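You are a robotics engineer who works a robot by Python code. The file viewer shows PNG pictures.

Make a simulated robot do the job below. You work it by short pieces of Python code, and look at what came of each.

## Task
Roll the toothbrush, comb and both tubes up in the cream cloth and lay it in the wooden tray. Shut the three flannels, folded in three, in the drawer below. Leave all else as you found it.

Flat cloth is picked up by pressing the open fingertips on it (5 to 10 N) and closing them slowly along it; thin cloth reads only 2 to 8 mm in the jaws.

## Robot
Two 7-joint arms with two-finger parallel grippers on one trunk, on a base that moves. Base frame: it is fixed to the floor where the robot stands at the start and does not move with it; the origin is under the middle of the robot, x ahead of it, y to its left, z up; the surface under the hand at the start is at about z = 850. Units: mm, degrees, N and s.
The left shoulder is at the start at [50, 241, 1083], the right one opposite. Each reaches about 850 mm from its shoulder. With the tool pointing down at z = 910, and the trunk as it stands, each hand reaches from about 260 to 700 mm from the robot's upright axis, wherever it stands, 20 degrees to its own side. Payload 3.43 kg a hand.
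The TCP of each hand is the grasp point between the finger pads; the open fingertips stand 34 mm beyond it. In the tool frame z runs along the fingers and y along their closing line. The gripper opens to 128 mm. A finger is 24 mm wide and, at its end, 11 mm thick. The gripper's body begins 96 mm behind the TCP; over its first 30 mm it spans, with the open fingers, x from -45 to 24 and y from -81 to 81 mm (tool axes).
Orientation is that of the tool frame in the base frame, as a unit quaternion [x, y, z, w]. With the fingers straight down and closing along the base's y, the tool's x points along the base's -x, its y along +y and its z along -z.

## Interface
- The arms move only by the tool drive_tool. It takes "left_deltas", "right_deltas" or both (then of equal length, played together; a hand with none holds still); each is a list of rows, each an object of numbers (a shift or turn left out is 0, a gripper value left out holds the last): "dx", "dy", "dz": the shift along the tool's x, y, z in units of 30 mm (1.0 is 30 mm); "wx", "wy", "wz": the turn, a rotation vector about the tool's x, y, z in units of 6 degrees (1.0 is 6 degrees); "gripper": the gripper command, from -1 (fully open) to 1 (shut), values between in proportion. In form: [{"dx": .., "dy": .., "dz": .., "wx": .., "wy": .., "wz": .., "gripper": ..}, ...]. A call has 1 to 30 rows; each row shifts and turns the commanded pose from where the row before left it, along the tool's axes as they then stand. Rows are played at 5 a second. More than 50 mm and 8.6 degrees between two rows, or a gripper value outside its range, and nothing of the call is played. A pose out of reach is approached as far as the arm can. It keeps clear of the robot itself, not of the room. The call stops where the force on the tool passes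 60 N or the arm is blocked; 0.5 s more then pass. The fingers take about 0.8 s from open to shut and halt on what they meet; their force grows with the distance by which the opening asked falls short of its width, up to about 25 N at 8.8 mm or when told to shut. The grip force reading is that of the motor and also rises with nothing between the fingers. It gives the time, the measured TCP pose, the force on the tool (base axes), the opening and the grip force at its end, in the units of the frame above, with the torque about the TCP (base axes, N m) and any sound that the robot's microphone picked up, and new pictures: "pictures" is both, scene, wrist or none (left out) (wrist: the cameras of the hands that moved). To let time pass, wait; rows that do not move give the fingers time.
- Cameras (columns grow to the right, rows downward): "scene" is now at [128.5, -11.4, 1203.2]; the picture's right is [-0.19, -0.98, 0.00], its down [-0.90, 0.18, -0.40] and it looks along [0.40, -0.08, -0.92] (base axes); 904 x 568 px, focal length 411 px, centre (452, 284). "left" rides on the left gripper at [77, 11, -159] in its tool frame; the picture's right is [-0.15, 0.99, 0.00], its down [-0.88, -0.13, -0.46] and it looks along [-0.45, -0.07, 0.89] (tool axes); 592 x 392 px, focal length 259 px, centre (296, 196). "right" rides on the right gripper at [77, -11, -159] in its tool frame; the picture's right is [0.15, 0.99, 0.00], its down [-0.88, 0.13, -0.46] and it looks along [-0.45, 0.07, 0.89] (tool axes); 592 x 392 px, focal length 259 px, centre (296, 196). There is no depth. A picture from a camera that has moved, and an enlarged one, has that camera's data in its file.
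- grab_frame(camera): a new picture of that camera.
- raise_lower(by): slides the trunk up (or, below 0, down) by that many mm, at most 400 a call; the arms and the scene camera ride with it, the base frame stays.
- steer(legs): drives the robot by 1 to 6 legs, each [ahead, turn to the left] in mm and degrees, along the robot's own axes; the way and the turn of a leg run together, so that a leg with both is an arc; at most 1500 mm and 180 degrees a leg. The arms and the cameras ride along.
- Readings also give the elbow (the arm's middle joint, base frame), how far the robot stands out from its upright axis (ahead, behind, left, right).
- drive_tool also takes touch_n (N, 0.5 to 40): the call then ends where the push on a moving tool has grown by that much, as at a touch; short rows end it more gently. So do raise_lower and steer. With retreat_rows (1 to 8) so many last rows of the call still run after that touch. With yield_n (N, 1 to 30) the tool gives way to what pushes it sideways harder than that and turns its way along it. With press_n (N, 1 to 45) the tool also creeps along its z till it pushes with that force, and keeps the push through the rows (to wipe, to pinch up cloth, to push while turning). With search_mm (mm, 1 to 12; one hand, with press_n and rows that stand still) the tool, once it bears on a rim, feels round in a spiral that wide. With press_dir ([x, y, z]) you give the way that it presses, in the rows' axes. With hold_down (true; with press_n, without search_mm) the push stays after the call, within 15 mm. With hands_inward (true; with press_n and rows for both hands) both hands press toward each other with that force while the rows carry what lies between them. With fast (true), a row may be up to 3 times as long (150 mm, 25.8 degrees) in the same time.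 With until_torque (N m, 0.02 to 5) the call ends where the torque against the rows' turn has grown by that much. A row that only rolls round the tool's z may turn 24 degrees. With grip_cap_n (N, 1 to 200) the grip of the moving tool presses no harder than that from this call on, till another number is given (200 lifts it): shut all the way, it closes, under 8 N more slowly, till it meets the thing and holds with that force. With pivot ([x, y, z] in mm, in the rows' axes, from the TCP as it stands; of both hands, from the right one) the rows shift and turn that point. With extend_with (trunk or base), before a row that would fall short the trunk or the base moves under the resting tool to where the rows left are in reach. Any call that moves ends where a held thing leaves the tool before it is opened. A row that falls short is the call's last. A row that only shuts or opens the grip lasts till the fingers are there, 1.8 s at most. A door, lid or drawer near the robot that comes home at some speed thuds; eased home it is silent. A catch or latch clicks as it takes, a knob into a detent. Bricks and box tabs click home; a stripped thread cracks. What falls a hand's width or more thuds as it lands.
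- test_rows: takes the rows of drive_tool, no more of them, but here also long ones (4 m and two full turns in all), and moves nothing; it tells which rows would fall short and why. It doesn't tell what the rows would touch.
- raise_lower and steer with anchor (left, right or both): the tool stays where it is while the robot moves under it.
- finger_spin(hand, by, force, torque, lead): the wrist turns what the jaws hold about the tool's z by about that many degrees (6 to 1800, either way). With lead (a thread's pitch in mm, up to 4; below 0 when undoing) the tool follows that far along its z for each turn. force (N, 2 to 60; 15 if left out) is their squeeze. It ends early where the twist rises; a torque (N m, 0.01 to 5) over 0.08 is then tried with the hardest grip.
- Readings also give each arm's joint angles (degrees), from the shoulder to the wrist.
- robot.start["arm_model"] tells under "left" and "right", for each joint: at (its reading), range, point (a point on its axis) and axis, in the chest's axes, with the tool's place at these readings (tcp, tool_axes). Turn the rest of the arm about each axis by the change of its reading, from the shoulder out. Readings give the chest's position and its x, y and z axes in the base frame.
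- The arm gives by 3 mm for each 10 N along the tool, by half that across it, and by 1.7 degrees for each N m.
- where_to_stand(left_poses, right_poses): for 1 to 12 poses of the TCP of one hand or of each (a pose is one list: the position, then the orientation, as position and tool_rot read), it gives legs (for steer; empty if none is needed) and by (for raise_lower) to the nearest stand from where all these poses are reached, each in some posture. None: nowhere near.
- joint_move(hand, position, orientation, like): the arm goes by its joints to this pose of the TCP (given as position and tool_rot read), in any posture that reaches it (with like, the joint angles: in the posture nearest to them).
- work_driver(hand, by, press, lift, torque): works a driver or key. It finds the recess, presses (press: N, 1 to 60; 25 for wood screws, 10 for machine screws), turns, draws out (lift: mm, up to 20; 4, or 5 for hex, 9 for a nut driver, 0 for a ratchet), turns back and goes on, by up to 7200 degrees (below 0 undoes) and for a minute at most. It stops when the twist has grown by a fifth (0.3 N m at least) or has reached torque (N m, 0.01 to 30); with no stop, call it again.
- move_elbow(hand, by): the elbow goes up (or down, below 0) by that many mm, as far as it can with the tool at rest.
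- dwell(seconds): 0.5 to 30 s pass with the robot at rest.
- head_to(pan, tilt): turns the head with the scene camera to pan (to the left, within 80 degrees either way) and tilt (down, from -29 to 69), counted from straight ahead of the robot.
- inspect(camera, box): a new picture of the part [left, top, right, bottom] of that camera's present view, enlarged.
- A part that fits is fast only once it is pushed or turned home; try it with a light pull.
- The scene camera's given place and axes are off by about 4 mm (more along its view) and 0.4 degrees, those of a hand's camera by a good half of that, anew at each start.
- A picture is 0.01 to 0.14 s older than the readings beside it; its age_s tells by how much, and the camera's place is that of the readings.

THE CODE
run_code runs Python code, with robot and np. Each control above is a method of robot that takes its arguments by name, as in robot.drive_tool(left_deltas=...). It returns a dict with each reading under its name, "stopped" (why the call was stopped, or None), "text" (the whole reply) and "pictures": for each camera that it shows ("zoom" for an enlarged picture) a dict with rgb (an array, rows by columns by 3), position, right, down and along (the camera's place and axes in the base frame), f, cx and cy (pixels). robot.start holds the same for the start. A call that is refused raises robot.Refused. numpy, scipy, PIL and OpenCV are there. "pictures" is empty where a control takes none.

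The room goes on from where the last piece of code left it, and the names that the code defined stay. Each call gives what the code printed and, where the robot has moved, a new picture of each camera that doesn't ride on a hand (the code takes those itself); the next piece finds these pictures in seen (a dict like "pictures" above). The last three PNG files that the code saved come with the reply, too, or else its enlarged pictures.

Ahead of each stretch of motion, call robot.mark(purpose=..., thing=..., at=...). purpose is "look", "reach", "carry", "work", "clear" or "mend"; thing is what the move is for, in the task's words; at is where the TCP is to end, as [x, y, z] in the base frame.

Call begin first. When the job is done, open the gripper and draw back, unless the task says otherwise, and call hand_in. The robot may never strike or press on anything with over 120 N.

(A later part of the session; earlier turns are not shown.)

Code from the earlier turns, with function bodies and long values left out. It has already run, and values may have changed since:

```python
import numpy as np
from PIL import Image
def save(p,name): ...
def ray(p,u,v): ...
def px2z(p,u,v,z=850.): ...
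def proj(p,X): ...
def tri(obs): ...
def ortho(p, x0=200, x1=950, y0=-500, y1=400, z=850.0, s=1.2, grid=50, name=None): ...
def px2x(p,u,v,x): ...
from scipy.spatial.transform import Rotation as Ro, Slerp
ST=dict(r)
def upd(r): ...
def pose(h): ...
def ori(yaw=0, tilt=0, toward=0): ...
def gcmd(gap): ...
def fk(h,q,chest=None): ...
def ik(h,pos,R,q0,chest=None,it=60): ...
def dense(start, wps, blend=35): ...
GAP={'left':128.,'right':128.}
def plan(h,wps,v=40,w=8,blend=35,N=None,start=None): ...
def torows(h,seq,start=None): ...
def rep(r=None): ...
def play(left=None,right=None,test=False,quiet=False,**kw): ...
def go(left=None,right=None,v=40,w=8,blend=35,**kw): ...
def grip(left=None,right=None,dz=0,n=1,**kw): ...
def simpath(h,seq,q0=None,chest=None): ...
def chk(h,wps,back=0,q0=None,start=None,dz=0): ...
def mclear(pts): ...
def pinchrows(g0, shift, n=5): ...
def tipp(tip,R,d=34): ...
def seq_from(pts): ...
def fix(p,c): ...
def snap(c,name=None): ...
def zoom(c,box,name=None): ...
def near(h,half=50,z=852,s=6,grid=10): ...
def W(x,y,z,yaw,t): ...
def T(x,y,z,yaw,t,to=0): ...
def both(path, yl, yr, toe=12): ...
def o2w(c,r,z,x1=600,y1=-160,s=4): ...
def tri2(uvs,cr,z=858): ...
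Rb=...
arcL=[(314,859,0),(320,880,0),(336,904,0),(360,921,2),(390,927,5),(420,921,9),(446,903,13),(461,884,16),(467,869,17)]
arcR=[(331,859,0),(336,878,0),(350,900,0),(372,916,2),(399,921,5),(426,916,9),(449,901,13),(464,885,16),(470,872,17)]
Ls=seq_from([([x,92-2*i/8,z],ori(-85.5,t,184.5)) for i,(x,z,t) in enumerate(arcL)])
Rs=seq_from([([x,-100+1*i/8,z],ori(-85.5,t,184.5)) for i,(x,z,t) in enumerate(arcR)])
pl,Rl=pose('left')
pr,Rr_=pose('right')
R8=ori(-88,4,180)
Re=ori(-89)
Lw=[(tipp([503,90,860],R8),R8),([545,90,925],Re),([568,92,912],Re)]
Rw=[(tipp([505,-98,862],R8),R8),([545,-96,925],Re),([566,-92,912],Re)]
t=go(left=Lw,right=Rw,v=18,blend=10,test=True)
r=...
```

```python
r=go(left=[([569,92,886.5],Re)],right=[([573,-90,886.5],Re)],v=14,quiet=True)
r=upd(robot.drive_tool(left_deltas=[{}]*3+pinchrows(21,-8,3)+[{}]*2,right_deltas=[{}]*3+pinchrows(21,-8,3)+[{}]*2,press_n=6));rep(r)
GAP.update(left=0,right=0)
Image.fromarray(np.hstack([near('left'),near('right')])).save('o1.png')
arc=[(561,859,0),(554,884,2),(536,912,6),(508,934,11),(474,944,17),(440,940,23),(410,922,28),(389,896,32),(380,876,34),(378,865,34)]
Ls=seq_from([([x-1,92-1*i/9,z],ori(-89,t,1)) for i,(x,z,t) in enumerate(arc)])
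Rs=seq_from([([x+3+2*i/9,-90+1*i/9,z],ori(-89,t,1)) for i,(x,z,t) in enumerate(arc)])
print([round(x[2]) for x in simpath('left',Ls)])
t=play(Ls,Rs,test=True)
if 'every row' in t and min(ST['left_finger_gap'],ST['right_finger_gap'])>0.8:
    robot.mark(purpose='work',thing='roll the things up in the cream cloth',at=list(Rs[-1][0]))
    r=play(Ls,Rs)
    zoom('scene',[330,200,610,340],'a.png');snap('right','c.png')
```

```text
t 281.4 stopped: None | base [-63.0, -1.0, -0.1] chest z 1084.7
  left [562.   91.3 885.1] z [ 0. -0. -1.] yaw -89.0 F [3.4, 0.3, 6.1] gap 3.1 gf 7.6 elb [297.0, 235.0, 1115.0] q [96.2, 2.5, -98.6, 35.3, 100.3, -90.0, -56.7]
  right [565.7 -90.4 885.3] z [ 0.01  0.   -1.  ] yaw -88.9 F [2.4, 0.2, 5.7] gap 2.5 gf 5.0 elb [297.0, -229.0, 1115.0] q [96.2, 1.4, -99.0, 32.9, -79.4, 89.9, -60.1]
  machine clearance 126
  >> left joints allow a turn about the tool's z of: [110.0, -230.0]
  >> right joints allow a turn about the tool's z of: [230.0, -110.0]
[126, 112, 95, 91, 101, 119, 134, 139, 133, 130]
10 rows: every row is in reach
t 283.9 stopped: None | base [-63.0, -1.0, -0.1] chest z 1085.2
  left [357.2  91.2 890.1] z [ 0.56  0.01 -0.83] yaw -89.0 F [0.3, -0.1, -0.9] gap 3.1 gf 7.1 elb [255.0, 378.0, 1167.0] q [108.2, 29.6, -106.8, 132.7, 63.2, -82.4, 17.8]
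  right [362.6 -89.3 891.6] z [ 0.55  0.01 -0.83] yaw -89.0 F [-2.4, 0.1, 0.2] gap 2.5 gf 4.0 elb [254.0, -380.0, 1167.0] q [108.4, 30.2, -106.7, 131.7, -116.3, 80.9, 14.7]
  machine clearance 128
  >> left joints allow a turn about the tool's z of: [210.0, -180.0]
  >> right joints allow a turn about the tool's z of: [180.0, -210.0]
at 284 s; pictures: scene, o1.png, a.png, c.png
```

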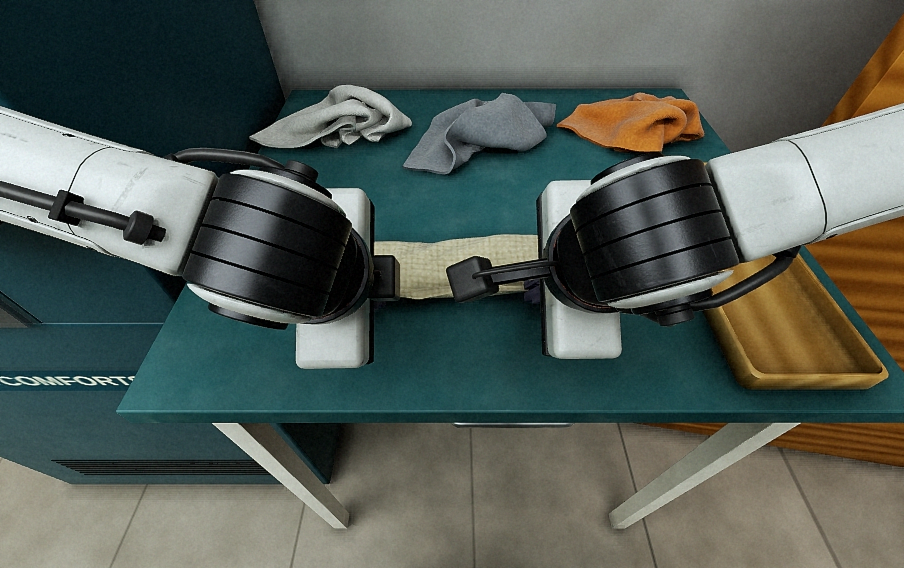

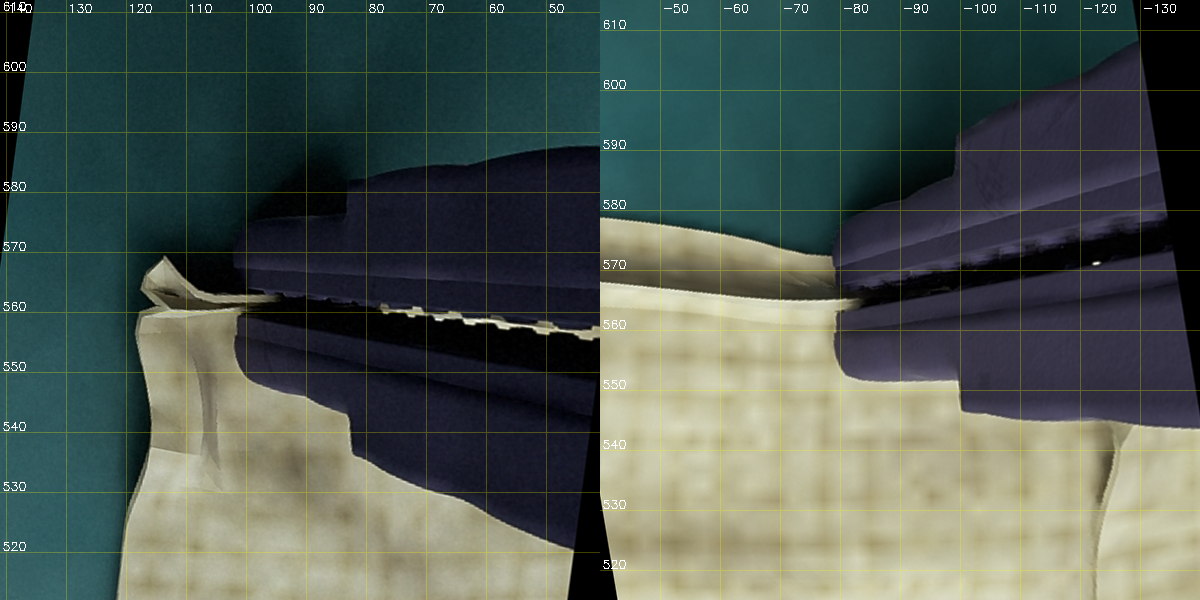

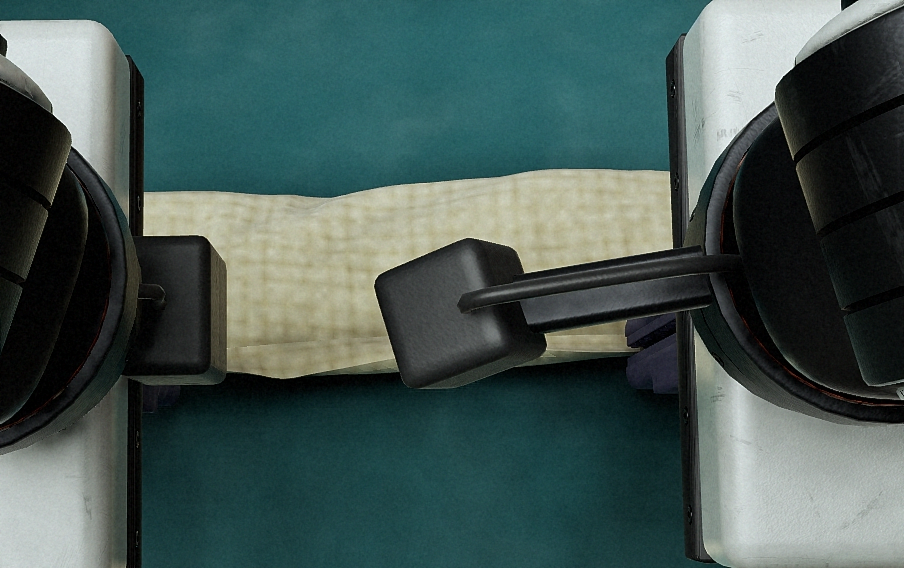

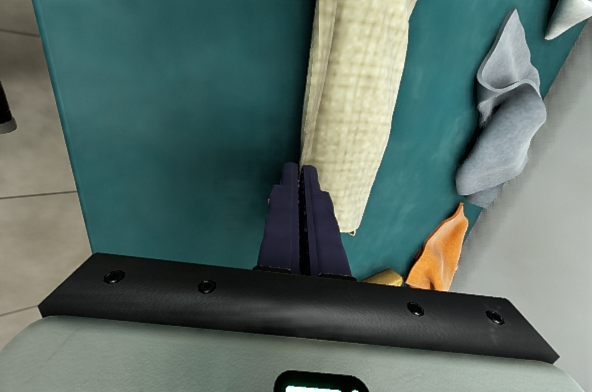

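```python
p=snap('scene','s.png')
pl=snap('left','l.png'); pr=snap('right','r.png')
print(pose('left'),pose('right'),GAP)
print(ST.keys())
```

```text
(array([357.2,  91.2, 890.1]), Rotation.from_matrix(array([[-0.02,  0.83,  0.56],
                            [ 1.  ,  0.01,  0.01],
                            [-0.  ,  0.56, -0.83]]))) (array([362.6, -89.3, 891.6]), Rotation.from_matrix(array([[-0.02,  0.83,  0.55],
                            [ 1.  ,  0.01,  0.01],
                            [-0.  ,  0.55, -0.83]]))) {'left': 0, 'right': 0}
dict_keys(['stopped', 'text', 'time_s', 'left_position', 'left_tool_rot', 'left_ft_force', 'left_moment', 'left_finger_gap', 'left_gripper_force', 'left_joint angles', 'left_elbow', 'right_position', 'right_tool_rot', 'right_ft_force', 'right_moment', 'right_finger_gap', 'right_gripper_force', 'right_joint angles', 'right_elbow', 'trunk travel left (down, up)', 'robot x, y, heading', 'stands out', 'chest position', 'chest axes', 'head pan, tilt', 'pictures', "left joints allow a turn about the tool's z of", "right joints allow a turn about the tool's z of", 'stopped in row 6 (left hand)', 'left_mean force', 'right_mean force', 'stopped in row 4 (right hand)', 'stopped in row 10 (right hand)', 'stopped in row 8 (right hand)', 'stopped in row 9 (right hand)', 'stopped in row 3 (left hand)', 'stopped in row 5 (right hand)'])
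at 284 s; pictures: s.png, l.png, r.png
```

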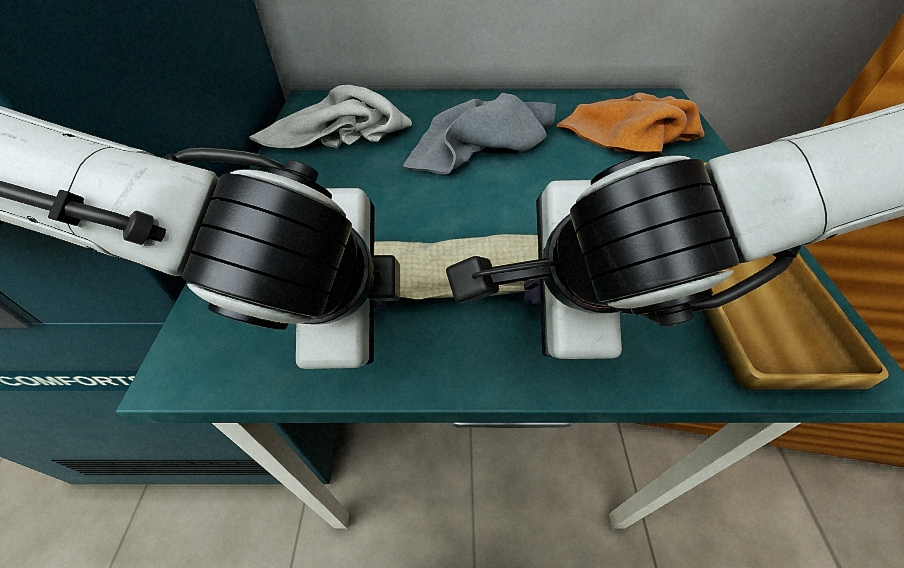

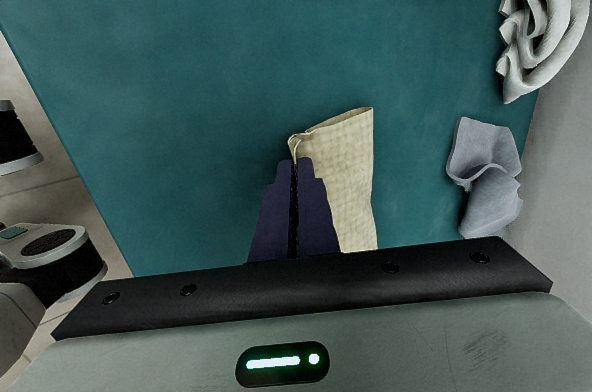

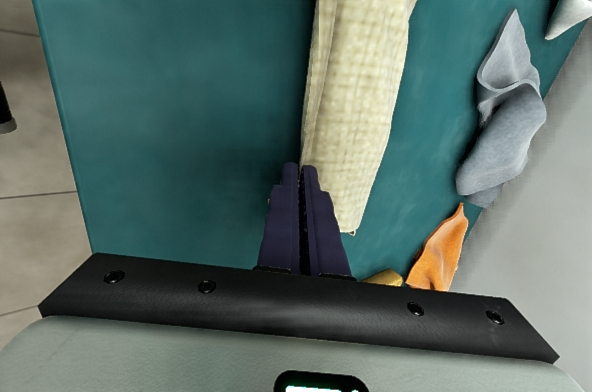

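```python
robot.mark(purpose="clear",thing="cream cloth",at=[425,105,965])
pL,RL=pose('left');pR,RR=pose('right')
grip(left=21,right=21,dz=0.5,n=2)
wl=[T(362,91,859,-89,18),T(345,91,858,-89,5),(np.array([350,96,935.]),ori(-90),30),(np.array([420,108,965.]),ori(-90),60)]
wr=[T(364,-89,859,-89,18),T(347,-89,858,-89,5),(np.array([352,-100,935.]),ori(-90),30),(np.array([420,-135,965.]),ori(-90),60)]
print(chk('left',wl),chk('right',wr))
go(left=wl,right=wr,v=22,w=7,blend=12)
p=snap('scene','s.png');pl=snap('left','l.png'); pr=snap('right','r.png')
```

```text
t 285.0 stopped: None | base [-63.0, -1.0, -0.1] chest z 1085.2
  left [357.6  91.2 890.7] z [ 0.56  0.01 -0.83] yaw -89.0 F [-1.1, 0.9, 0.4] gap 21.1 gf 0.1 elb [255.0, 378.0, 1167.0] q [108.2, 29.7, -106.7, 132.6, 63.4, -82.3, 17.6]
  right [363.1 -89.4 891.8] z [ 0.55  0.01 -0.83] yaw -89.0 F [-1.4, 0.3, -0.5] gap 20.5 gf 0.1 elb [254.0, -381.0, 1167.0] q [108.4, 30.2, -106.7, 131.6, -116.3, 80.9, 14.5]
  machine clearance 128
  >> left joints allow a turn about the tool's z of: [210.0, -180.0]
  >> right joints allow a turn about the tool's z of: [180.0, -210.0]
{'err': np.float64(0.1), 'clear': 89, 'q': array([110.,  26., -97.,  88., 108., -93., -29.]), 'elb': array([ 259.,  361., 1180.]), 'qmin': array([ 107.,   26., -105.,   88.,   69.,  -93.,  -29.]), 'qmax': array([110.,  31., -97., 130., 108., -80.,  13.])} {'err': np.float64(0.1), 'clear': 426, 'q': array([110.,  31., -97.,  90., -73.,  93., -31.]), 'elb': array([ 249., -381., 1179.]), 'qmin': array([ 107.,   30., -105.,   90., -110.,   79.,  -31.]), 'qmax': array([110.,  31., -97., 129., -73.,  93.,  11.])}
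t 287.7 stopped: None | base [-63.0, -1.0, -0.1] chest z 1085.0
  left [419.  108.8 964.8] z [ 0. -0. -1.] yaw -90.0 F [-1.3, 0.2, -1.3] gap 60.1 gf 0.0 elb [259.0, 363.0, 1178.0] q [109.3, 26.8, -95.9, 88.7, 107.0, -93.1, -28.5]
  right [ 419.7 -134.7  965.1] z [-0.  0. -1.] yaw -89.8 F [-0.7, 1.4, -1.0] gap 60.5 gf 0.0 elb [250.0, -382.0, 1175.0] q [109.5, 30.6, -96.3, 90.0, -73.1, 93.8, -31.1]
  machine clearance 89
  >> left joints allow a turn about the tool's z of: [140.0, -220.0]
  >> right joints allow a turn about the tool's z of: [220.0, -140.0]
at 288 s; pictures: scene, s.png, l.png, r.png
```

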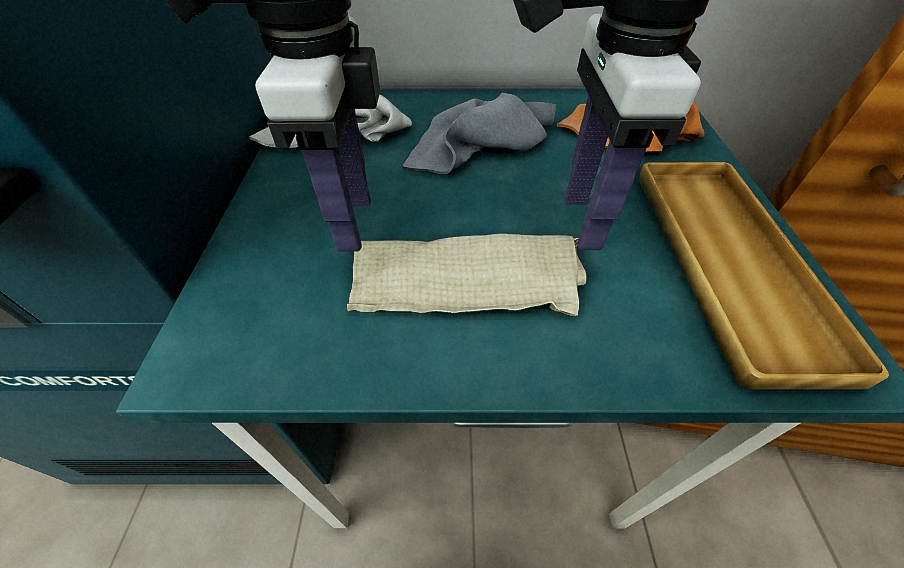

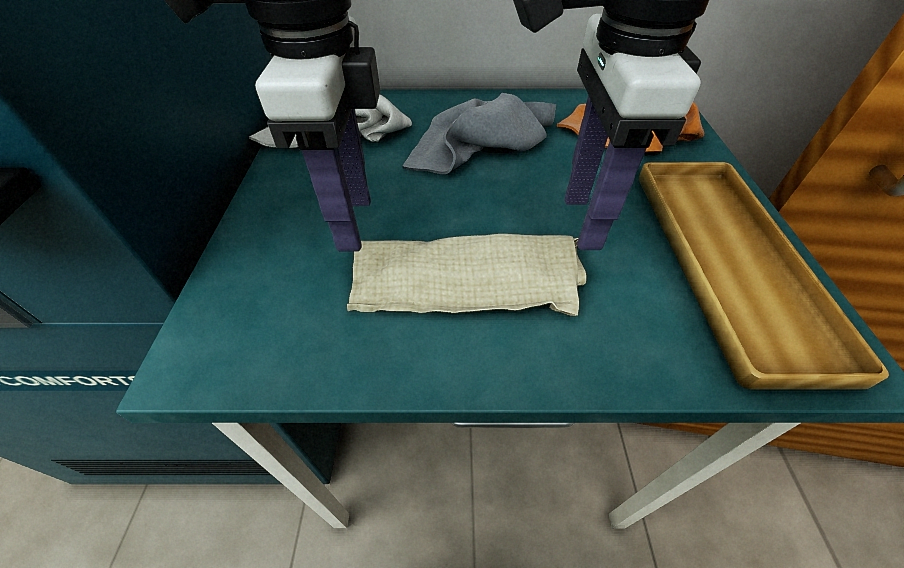

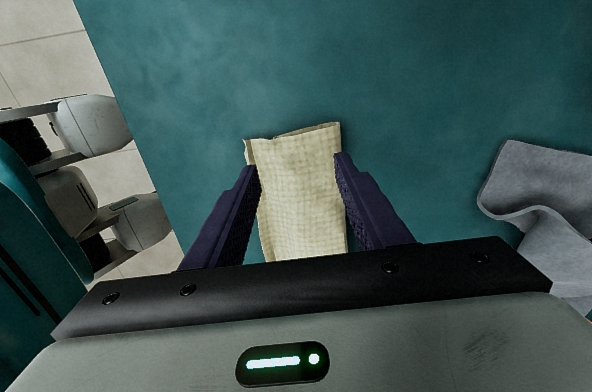

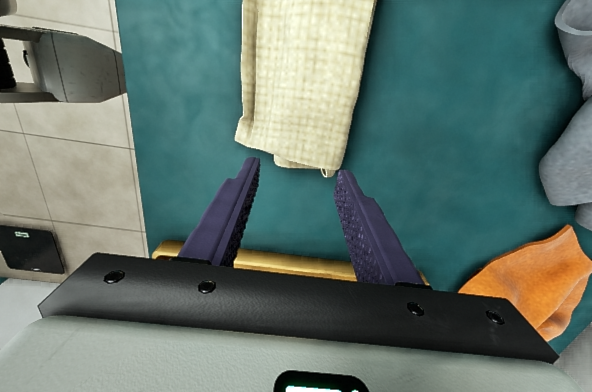

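```python
z=zoom('scene',[330,200,610,340],'z.png')
ortho(z,340,500,-190,160,z=862,s=4,grid=20,name='o.png')
zl=zoom('left',[216,105,376,225]);zr=zoom('right',[216,85,376,205])
Image.fromarray(np.hstack([zl['rgb'],zr['rgb']])).save('w.png')
print(zl['rgb'].shape,z['rgb'].shape)
```

```text
(392, 592, 3) (568, 904, 3)
at 288 s; pictures: z.png, o.png, w.png
```

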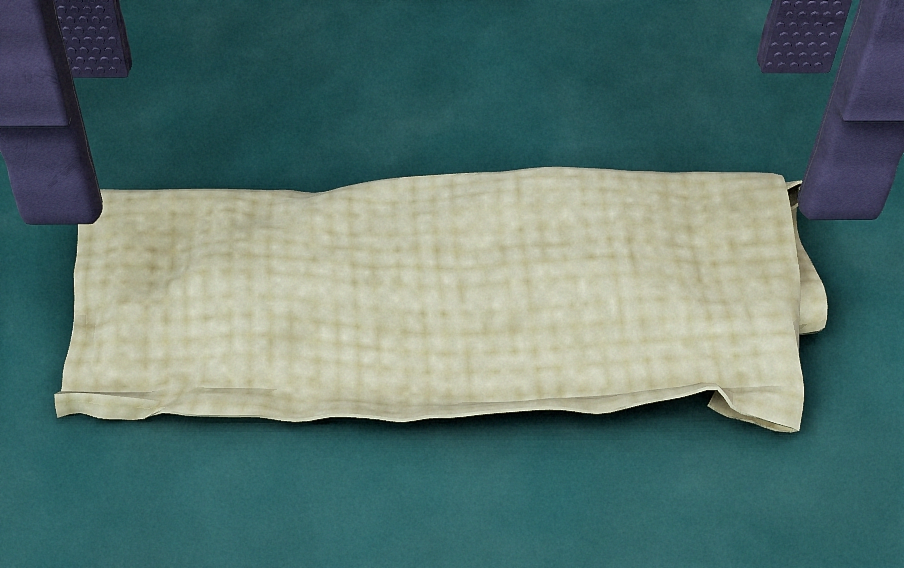

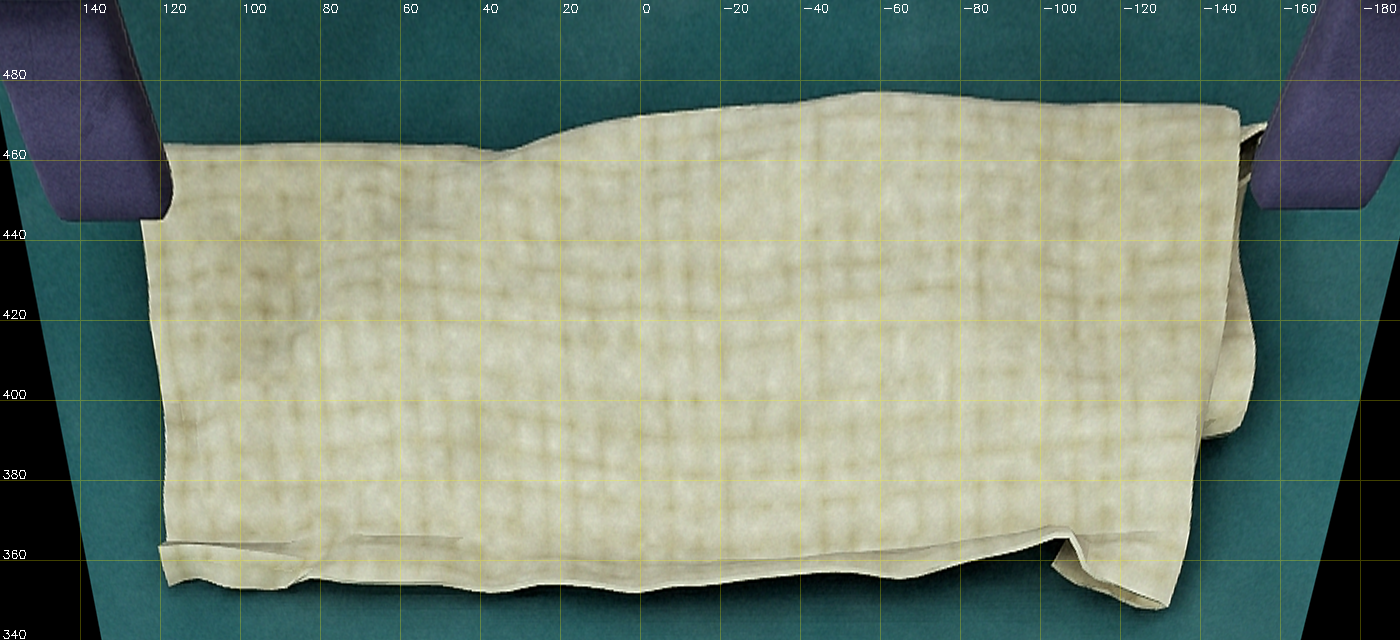

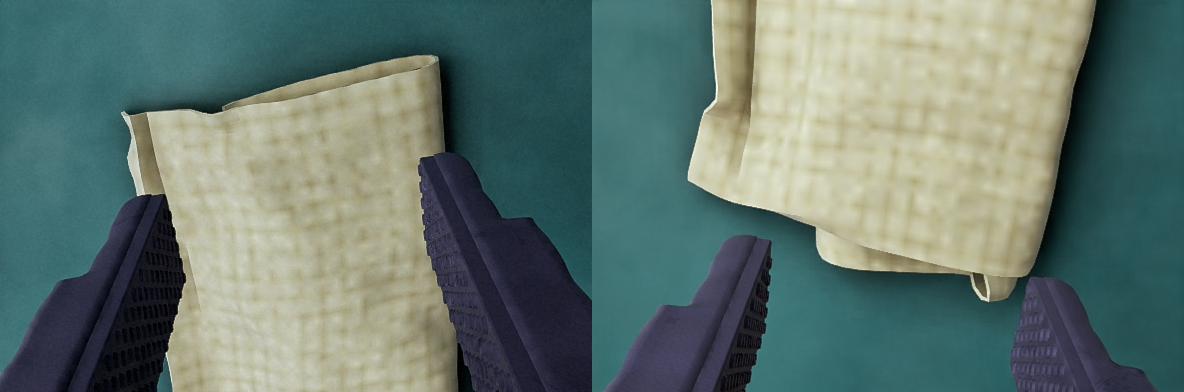

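```python
print(ST['stands out'],ST['trunk travel left (down, up)'])
p=snap('scene')
for uv in [(640,425),(770,445),(903,465)]: print(uv,px2z(p,*uv,0).round())
def hyp(pR,b):
    # world pose -> the pose that stands to the present base as it would to base b
    c=ST['robot x, y, heading'];Rd=Ro.from_euler('z',c[2]-b[2],degrees=True)
    return (Rd.apply(pR[0]-[b[0],b[1],0])+[c[0],c[1],0],Rd*pR[1])+tuple(pR[2:])
def carry(tl,tr,az=-90,n=6,yawend=90):
    L=[];Rr=[]
    L.append((np.array([430,100,884.]),ori(-90)));Rr.append((np.array([430,-122,884.]),ori(-90)))
    for k in np.linspace(0,1,n):
        c=np.array([430,-11,930.])*(1-k)+np.array([440,-340,930.])*k
        a=yawend*k;d=Ro.from_euler('z',a,degrees=True).apply([0,111,0])
        L.append(T(*(c+d-[0,0,30]),-90+a,tl*k,az));Rr.append(T(*(c-d-[0,0,30]),-90+a,tr*k,az))
    L.append((L[-1][0]-[0,0,38],L[-1][1]));Rr.append((Rr[-1][0]-[0,0,38],Rr[-1][1]))
    return L,Rr
def tst(L,Rr,b):
    a={}
    for h,w in (('left',L),('right',Rr)):
        if w is not None: a[h+'_deltas']=torows(h,[hyp(x,b)[:2]+(None,) for x in w])
    return robot.test_rows(**a)['text']
for b,tl in [((-63,0,0),35),((-63,0,-12),25),((-63,-100,0),20),((-63,-170,0),0),((-63,-170,0),15)]:
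    L,Rr=carry(tl,0);print(b,tl,tst(L,Rr,b),'\n')
```

```text
[550.0, 280.0, 430.0, 450.0] [-256.0, 145.0]
(640, 425) [ 560. -564.    0.]
(770, 445) [ 501. -928.    0.]
(903, 465) [  446. -1278.     0.]
(-63, 0, 0) 35 left hand would fall short: row 7, 8 (row 7: the arm would meet the robot's body; short by 31.0 mm and 6.0 degrees; no clear posture reaches the last pose from here; it does with the tool turned by [-11.0, -9.0, 6.0] degrees about the base axes; with extend_with the robot looks for a place from which the rows are in reach) 

(-63, 0, -12) 25 left hand would fall short: row 7 (row 7: the arm would meet the other arm; short by 14.0 mm and 3.0 degrees; no clear posture reaches the last pose from here; it does with the base 100.0 mm ahead and 0.0 to the left; it does with the tool turned by [-29.0, -6.0, 0.0] degrees about the base axes; with extend_with the robot looks for a place from which the rows are in reach)
right hand would fall short: row 6, 7, 8 (row 6: the arm is stretched; short by 5.0 mm and 2.0 degrees; no clear posture reaches the last pose from here; it does with the base 100.0 mm ahead and 0.0 to the left; it does with the tool turned by [3.0, -15.0, 0.0] degrees about the base axes; with extend_with the robot looks for a place from which the rows are in reach) 

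(-63, -100, 0) 20 every row is in reach 

(-63, -170, 0) 0 left hand would fall short: row 7, 8 (row 7: the arm would meet the robot's body; short by 17.0 mm and 3.0 degrees; no clear posture reaches the last pose from here; it does with the tool turned by [-11.0, -11.0, 0.0] degrees about the base axes; with extend_with the robot looks for a place from which the rows are in reach) 

(-63, -170, 0) 15 every row is in reach
at 288 s; pictures: scene
```

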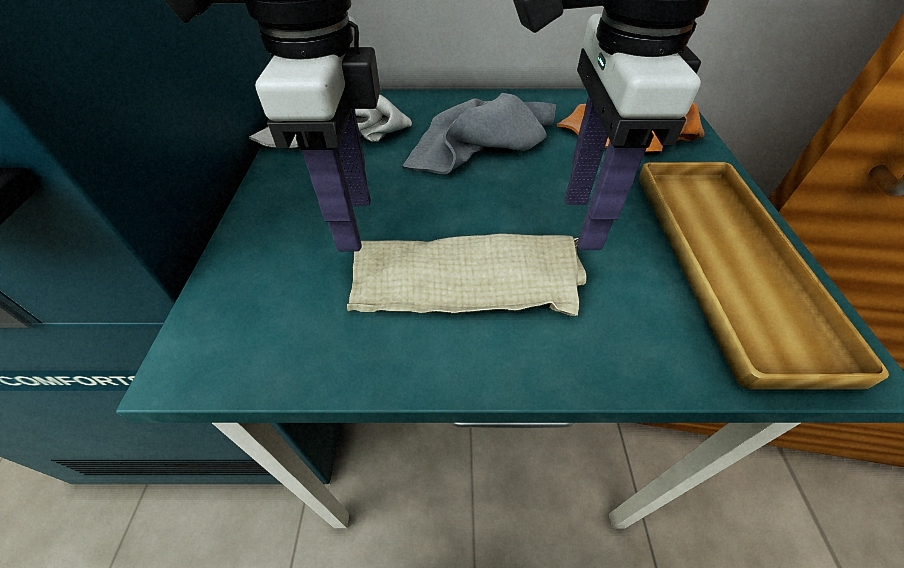

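```python
for b,tl,az in [((-63,-120,0),10,-90),((-63,-120,0),15,-90),((-63,-120,-4),10,-90),((-63,-120,-4),15,-90),((-50,-120,-6),10,-90),((-63,-140,-4),8,-90),((-63,-140,-4),0,-90),((-75,-140,0),10,-90)]:
    L,Rr=carry(tl,0,az);print(b,tl,az,tst(L,Rr,b)[:330],'\n')
```

```text
(-63, -120, 0) 10 -90 left hand would fall short: row 7, 8 (row 7: the arm would meet the robot's body; short by 19.0 mm and 4.0 degrees; no clear posture reaches the last pose from here; it does with the tool turned by [-11.0, -10.0, 2.0] degrees about the base axes; with extend_with the robot looks for a place from which the rows are in reach) 

(-63, -120, 0) 15 -90 every row is in reach 

(-63, -120, -4) 10 -90 every row is in reach 

(-63, -120, -4) 15 -90 every row is in reach 

(-50, -120, -6) 10 -90 every row is in reach 

(-63, -140, -4) 8 -90 every row is in reach 

(-63, -140, -4) 0 -90 left hand would fall short: row 7, 8 (row 7: the arm would meet the robot's body; short by 21.0 mm and 4.0 degrees; no clear posture reaches the last pose from here; it does with the tool turned by [-10.0, -11.0, 0.0] degrees about the base axes; with extend_with the robot looks for a place from which the rows are in reach) 

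(-75, -140, 0) 10 -90 every row is in reach
at 288 s; pictures: scene
```

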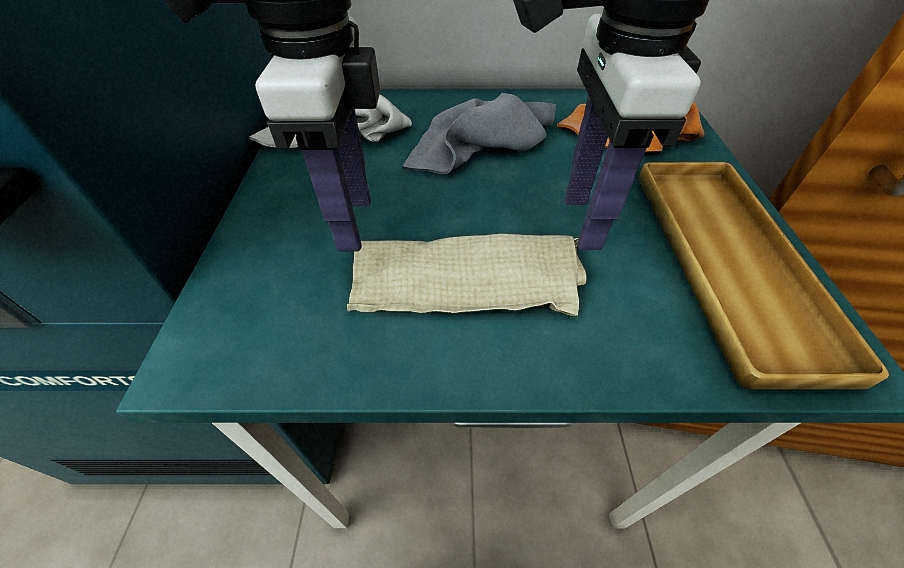

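```python
robot.mark(purpose="reach",thing="cream cloth roll",at=[430,100,884])
r=upd(robot.steer(legs=[[-120,28],[-120,-28]]));rep(r)
pd=snap('scene','s.png'); zd=zoom('scene',[250,200,650,450],'z.png')
```

```text
t 291.2 stopped: None | base [-290.4, -55.2, 0.2] chest z 1085.0
  left [190.3  52.5 964.5] z [ 0.01  0.   -1.  ] yaw -89.8 F [0.9, 0.3, -1.0] gap 60.1 gf 0.1 elb [29.0, 306.0, 1177.0] q [109.3, 26.7, -95.9, 88.6, 106.8, -93.2, -28.4]
  right [ 191.3 -191.   964.7] z [ 0. -0. -1.] yaw -89.7 F [-0.6, 1.3, -0.8] gap 60.5 gf 0.0 elb [23.0, -438.0, 1176.0] q [109.5, 30.5, -96.3, 90.1, -73.3, 93.8, -30.9]
  machine clearance 313
at 291 s; pictures: scene, s.png, z.png
```

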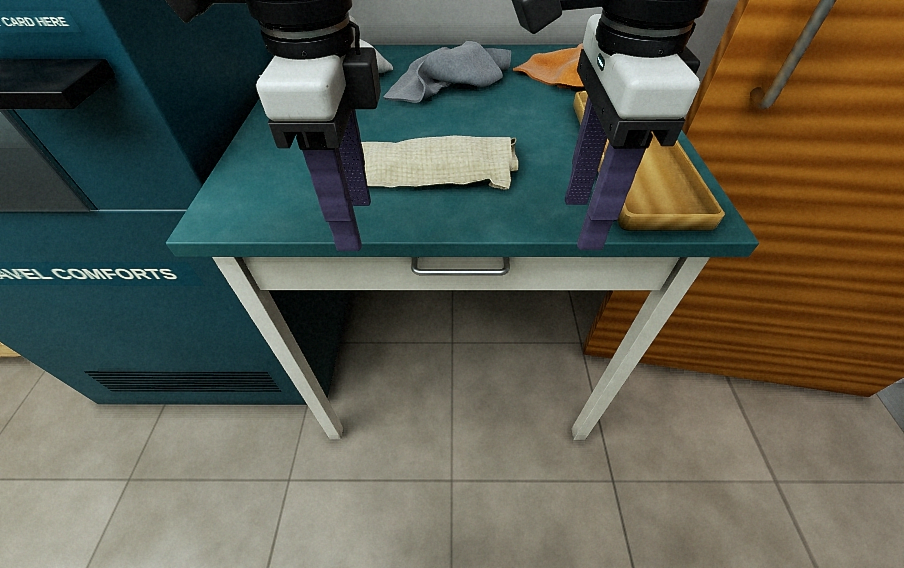

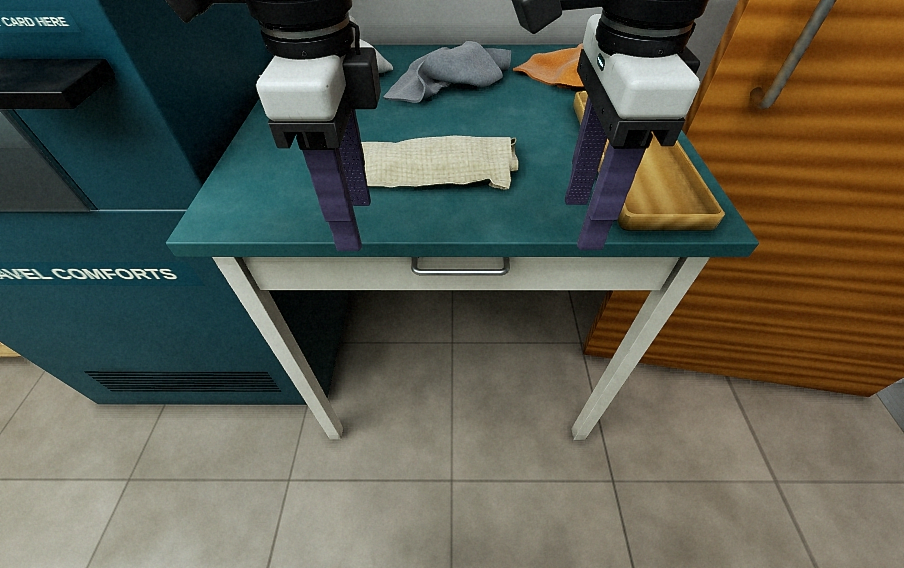

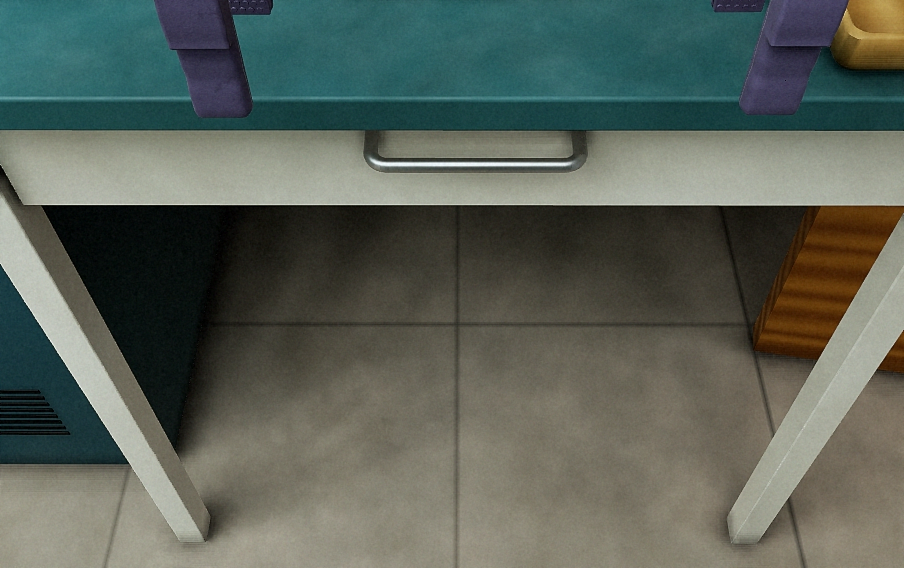

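```python
zh=zoom('scene',[400,235,525,300],'z.png')
print('bar L',tri([(pd,415,272),(p,457,425)]));print('bar R',tri([(pd,506,272),(p,568,425)]))
for uv in [(260,290),(662,290)]: print([px2x(pd,*uv,x).round() for x in (275,290)])
print('table corner',px2z(pd,167,243,850).round(),px2z(pd,758,243,850).round())
r=upd(robot.steer(legs=[[120,-31],[120,27]]));rep(r)
p=snap('scene','s.png')
ortho(p,220,700,-480,200,z=862,s=2,grid=20,name='o.png')
```

```text
bar L (array([261.06,   0.29, 774.06]), [array([ 1.4, -0.4]), array([-1.8,  0.6])])
bar R (array([ 265.27, -129.84,  767.51]), [array([-1.7,  0.7]), array([ 2.3, -0.8])])
[array([275., 257., 713.]), array([290., 268., 694.])]
[array([ 275., -387.,  716.]), array([ 290., -400.,  698.])]
table corner [242. 318. 850.] [ 245. -450.  850.]
t 294.7 stopped: None | base [-62.3, -125.2, -3.5] chest z 1085.0
  left [423.5 -47.  964.4] z [ 0.01 -0.   -1.  ] yaw -93.8 F [0.4, -1.2, -1.2] gap 60.1 gf 0.0 elb [280.0, 217.0, 1177.0] q [109.1, 26.7, -95.8, 88.6, 106.8, -93.3, -28.5]
  right [ 407.7 -290.8  964.9] z [-0. -0. -1.] yaw -93.7 F [0.0, 0.5, -0.5] gap 60.5 gf 0.1 elb [222.0, -525.0, 1175.0] q [109.5, 30.6, -96.2, 90.1, -73.4, 93.9, -31.0]
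  machine clearance 154
at 295 s; pictures: scene, z.png, s.png, o.png
```

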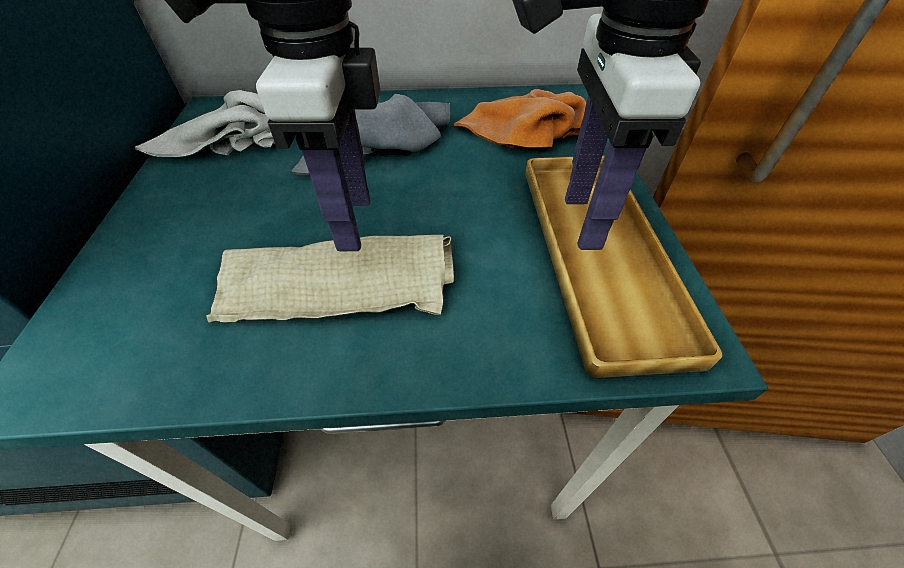

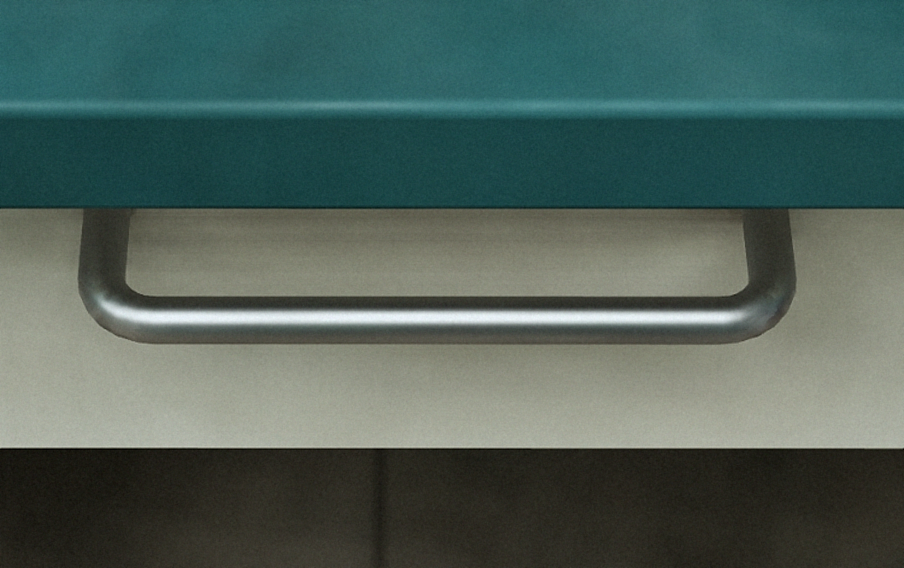

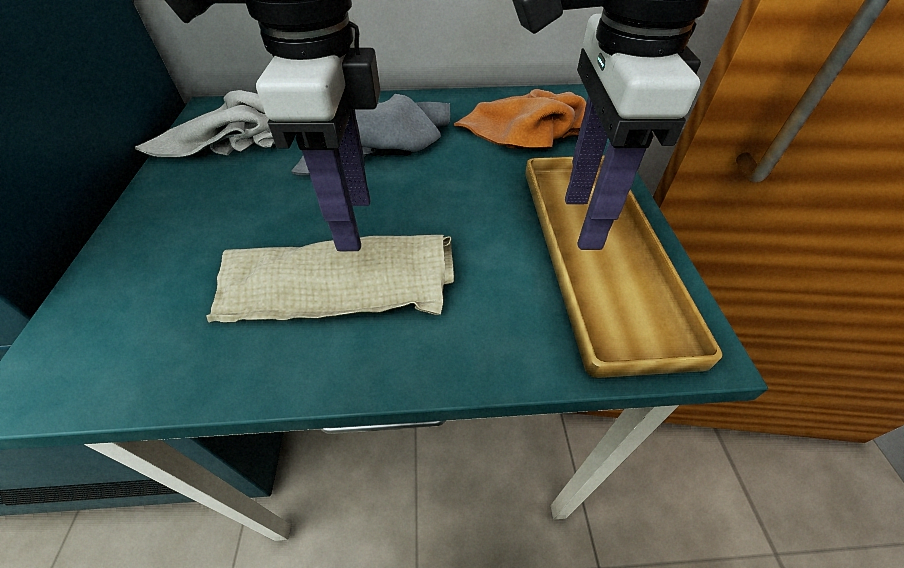

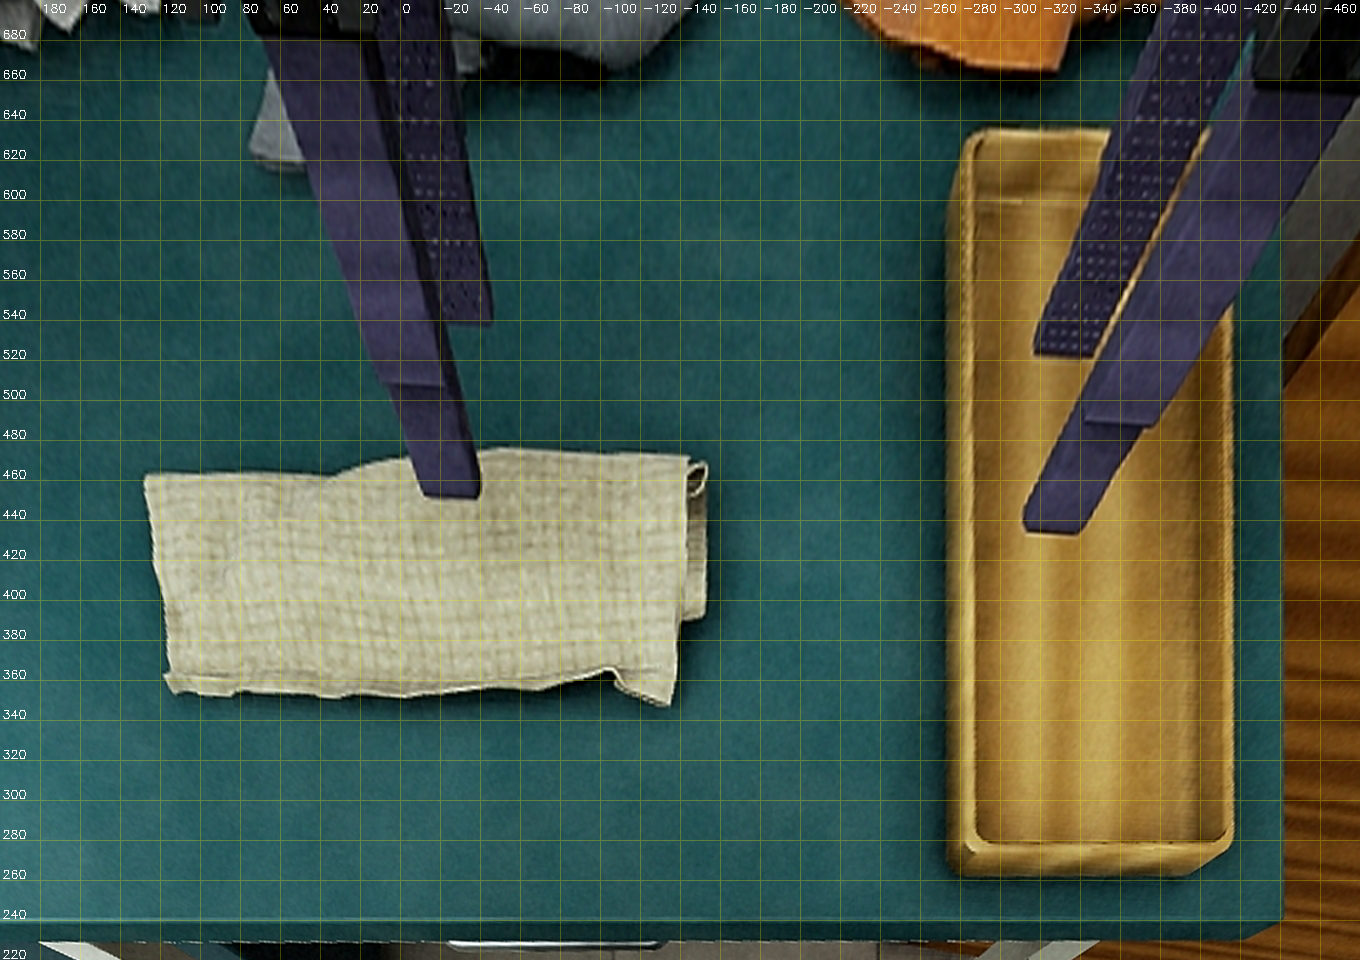

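```python
wl=[(np.array([426,100,940.]),ori(-90),88),(np.array([426,101,892.]),ori(-90),88)]
wr=[(np.array([430,-122,940.]),ori(-90),94),(np.array([430,-122,892.]),ori(-90),94)]
print(chk('left',wl),chk('right',wr))
go(left=wl,right=wr,v=30,blend=25)
p=snap('scene','s.png')
zl=zoom('left',[176,85,416,245]);zr=zoom('right',[176,85,416,245])
Image.fromarray(np.hstack([zl['rgb'],zr['rgb']])).save('w.png')
```

```text
{'err': np.float64(0.0), 'clear': 123, 'q': array([ 104.,   50., -101.,   99.,   99.,  -88.,  -38.]), 'elb': array([ 225.,  324., 1133.]), 'qmin': array([ 104.,   30., -101.,   91.,   99.,  -93.,  -38.]), 'qmax': array([109.,  50., -96.,  99., 106., -88., -29.])} {'err': np.float64(0.0), 'clear': 454, 'q': array([101.,   2., -99.,  70., -77.,  86., -27.]), 'elb': array([ 275., -379., 1143.]), 'qmin': array([101.,   2., -99.,  69., -77.,  86., -30.]), 'qmax': array([109.,  27., -96.,  88., -73.,  93., -27.])}
t 297.1 stopped: None | base [-62.0, -125.2, -3.5] chest z 1084.6
  left [425.4 101.1 891.8] z [ 0.  0. -1.] yaw -89.8 F [0.9, -0.7, -0.8] gap 88.0 gf 0.0 elb [225.0, 325.0, 1134.0] q [104.3, 50.2, -101.3, 99.4, 98.8, -88.3, -37.9]
  right [ 430.4 -122.1  892. ] z [ 0.  0. -1.] yaw -90.1 F [-1.7, 0.0, -0.2] gap 93.4 gf 0.0 elb [276.0, -381.0, 1139.0] q [100.7, 2.3, -97.6, 70.0, -77.6, 86.8, -26.9]
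  machine clearance 123
  >> left joints allow a turn about the tool's z of: [130.0, -210.0]
  >> right joints allow a turn about the tool's z of: [220.0, -140.0]
at 297 s; pictures: scene, s.png, w.png
```

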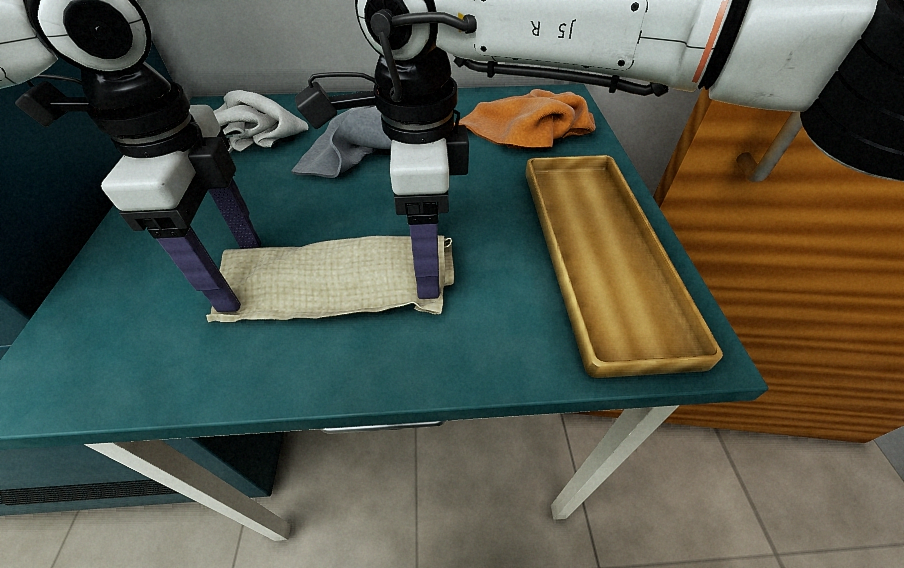

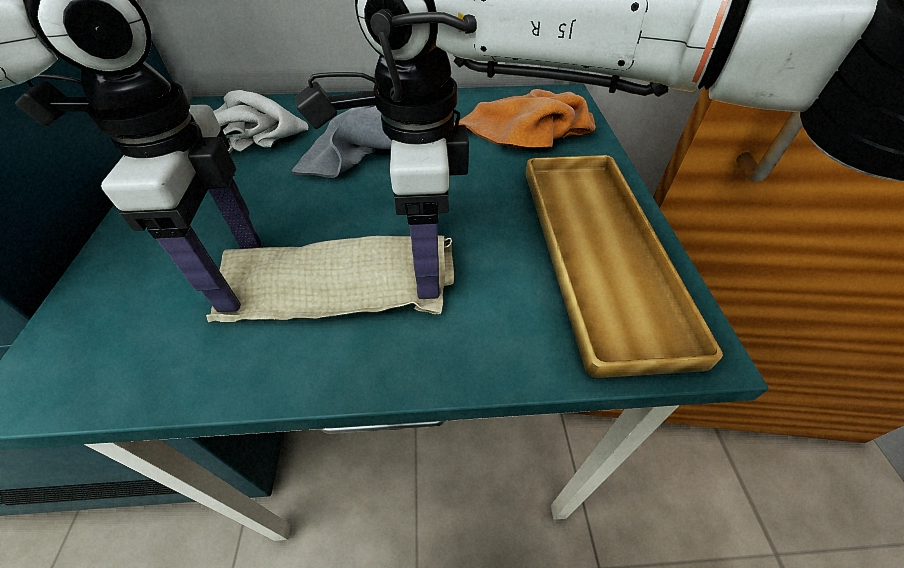

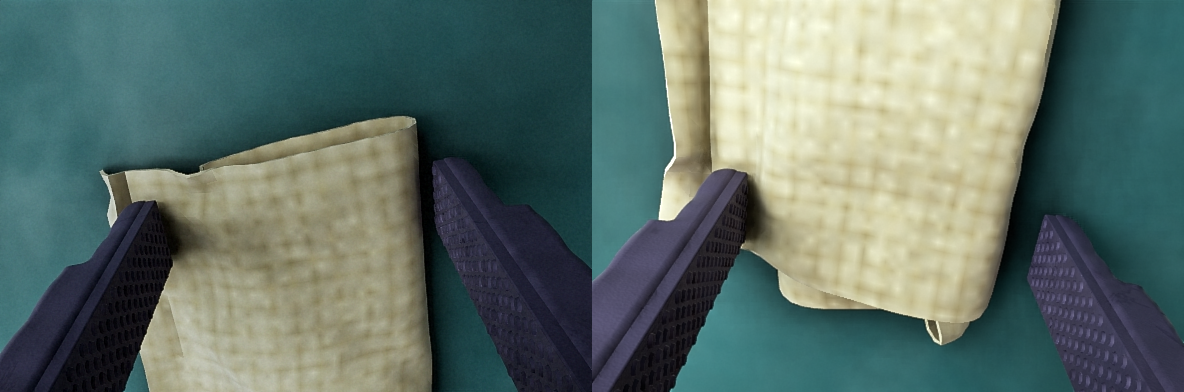

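```python
robot.mark(purpose="work",thing="cream cloth roll",at=[426,101,885])
rl=[dict(dz=5/30),{},{}]+pinchrows(88,0,8)
rr=[dict(dz=5/30),{},{}]+pinchrows(94,0,8)
r=upd(robot.drive_tool(left_deltas=rl,right_deltas=rr,press_n=5));rep(r);GAP['left']=GAP['right']=0
p=snap('scene','s.png');z=zoom('scene',[180,200,480,360],'z.png')
zl=zoom('left',[176,85,416,245]);zr=zoom('right',[176,85,416,245])
Image.fromarray(np.hstack([zl['rgb'],zr['rgb']])).save('w.png')
```

```text
t 302.6 stopped: None | base [-62.0, -125.2, -3.5] chest z 1084.7
  left [425.5 100.1 885.2] z [ 0. -0. -1.] yaw -90.0 F [-0.9, -1.0, 4.5] gap 7.4 gf 16.7 elb [226.0, 324.0, 1129.0] q [103.1, 50.2, -101.1, 99.2, 98.3, -87.7, -38.2]
  right [ 429.6 -121.4  886.1] z [ 0.    0.01 -1.  ] yaw -90.0 F [-1.8, 0.1, 5.6] gap 10.3 gf 25.3 elb [276.0, -381.0, 1136.0] q [100.0, 2.3, -97.8, 70.1, -77.9, 86.2, -27.1]
  machine clearance 123
  >> left joints allow a turn about the tool's z of: [130.0, -210.0]
  >> right joints allow a turn about the tool's z of: [220.0, -140.0]
at 303 s; pictures: scene, s.png, z.png, w.png
```

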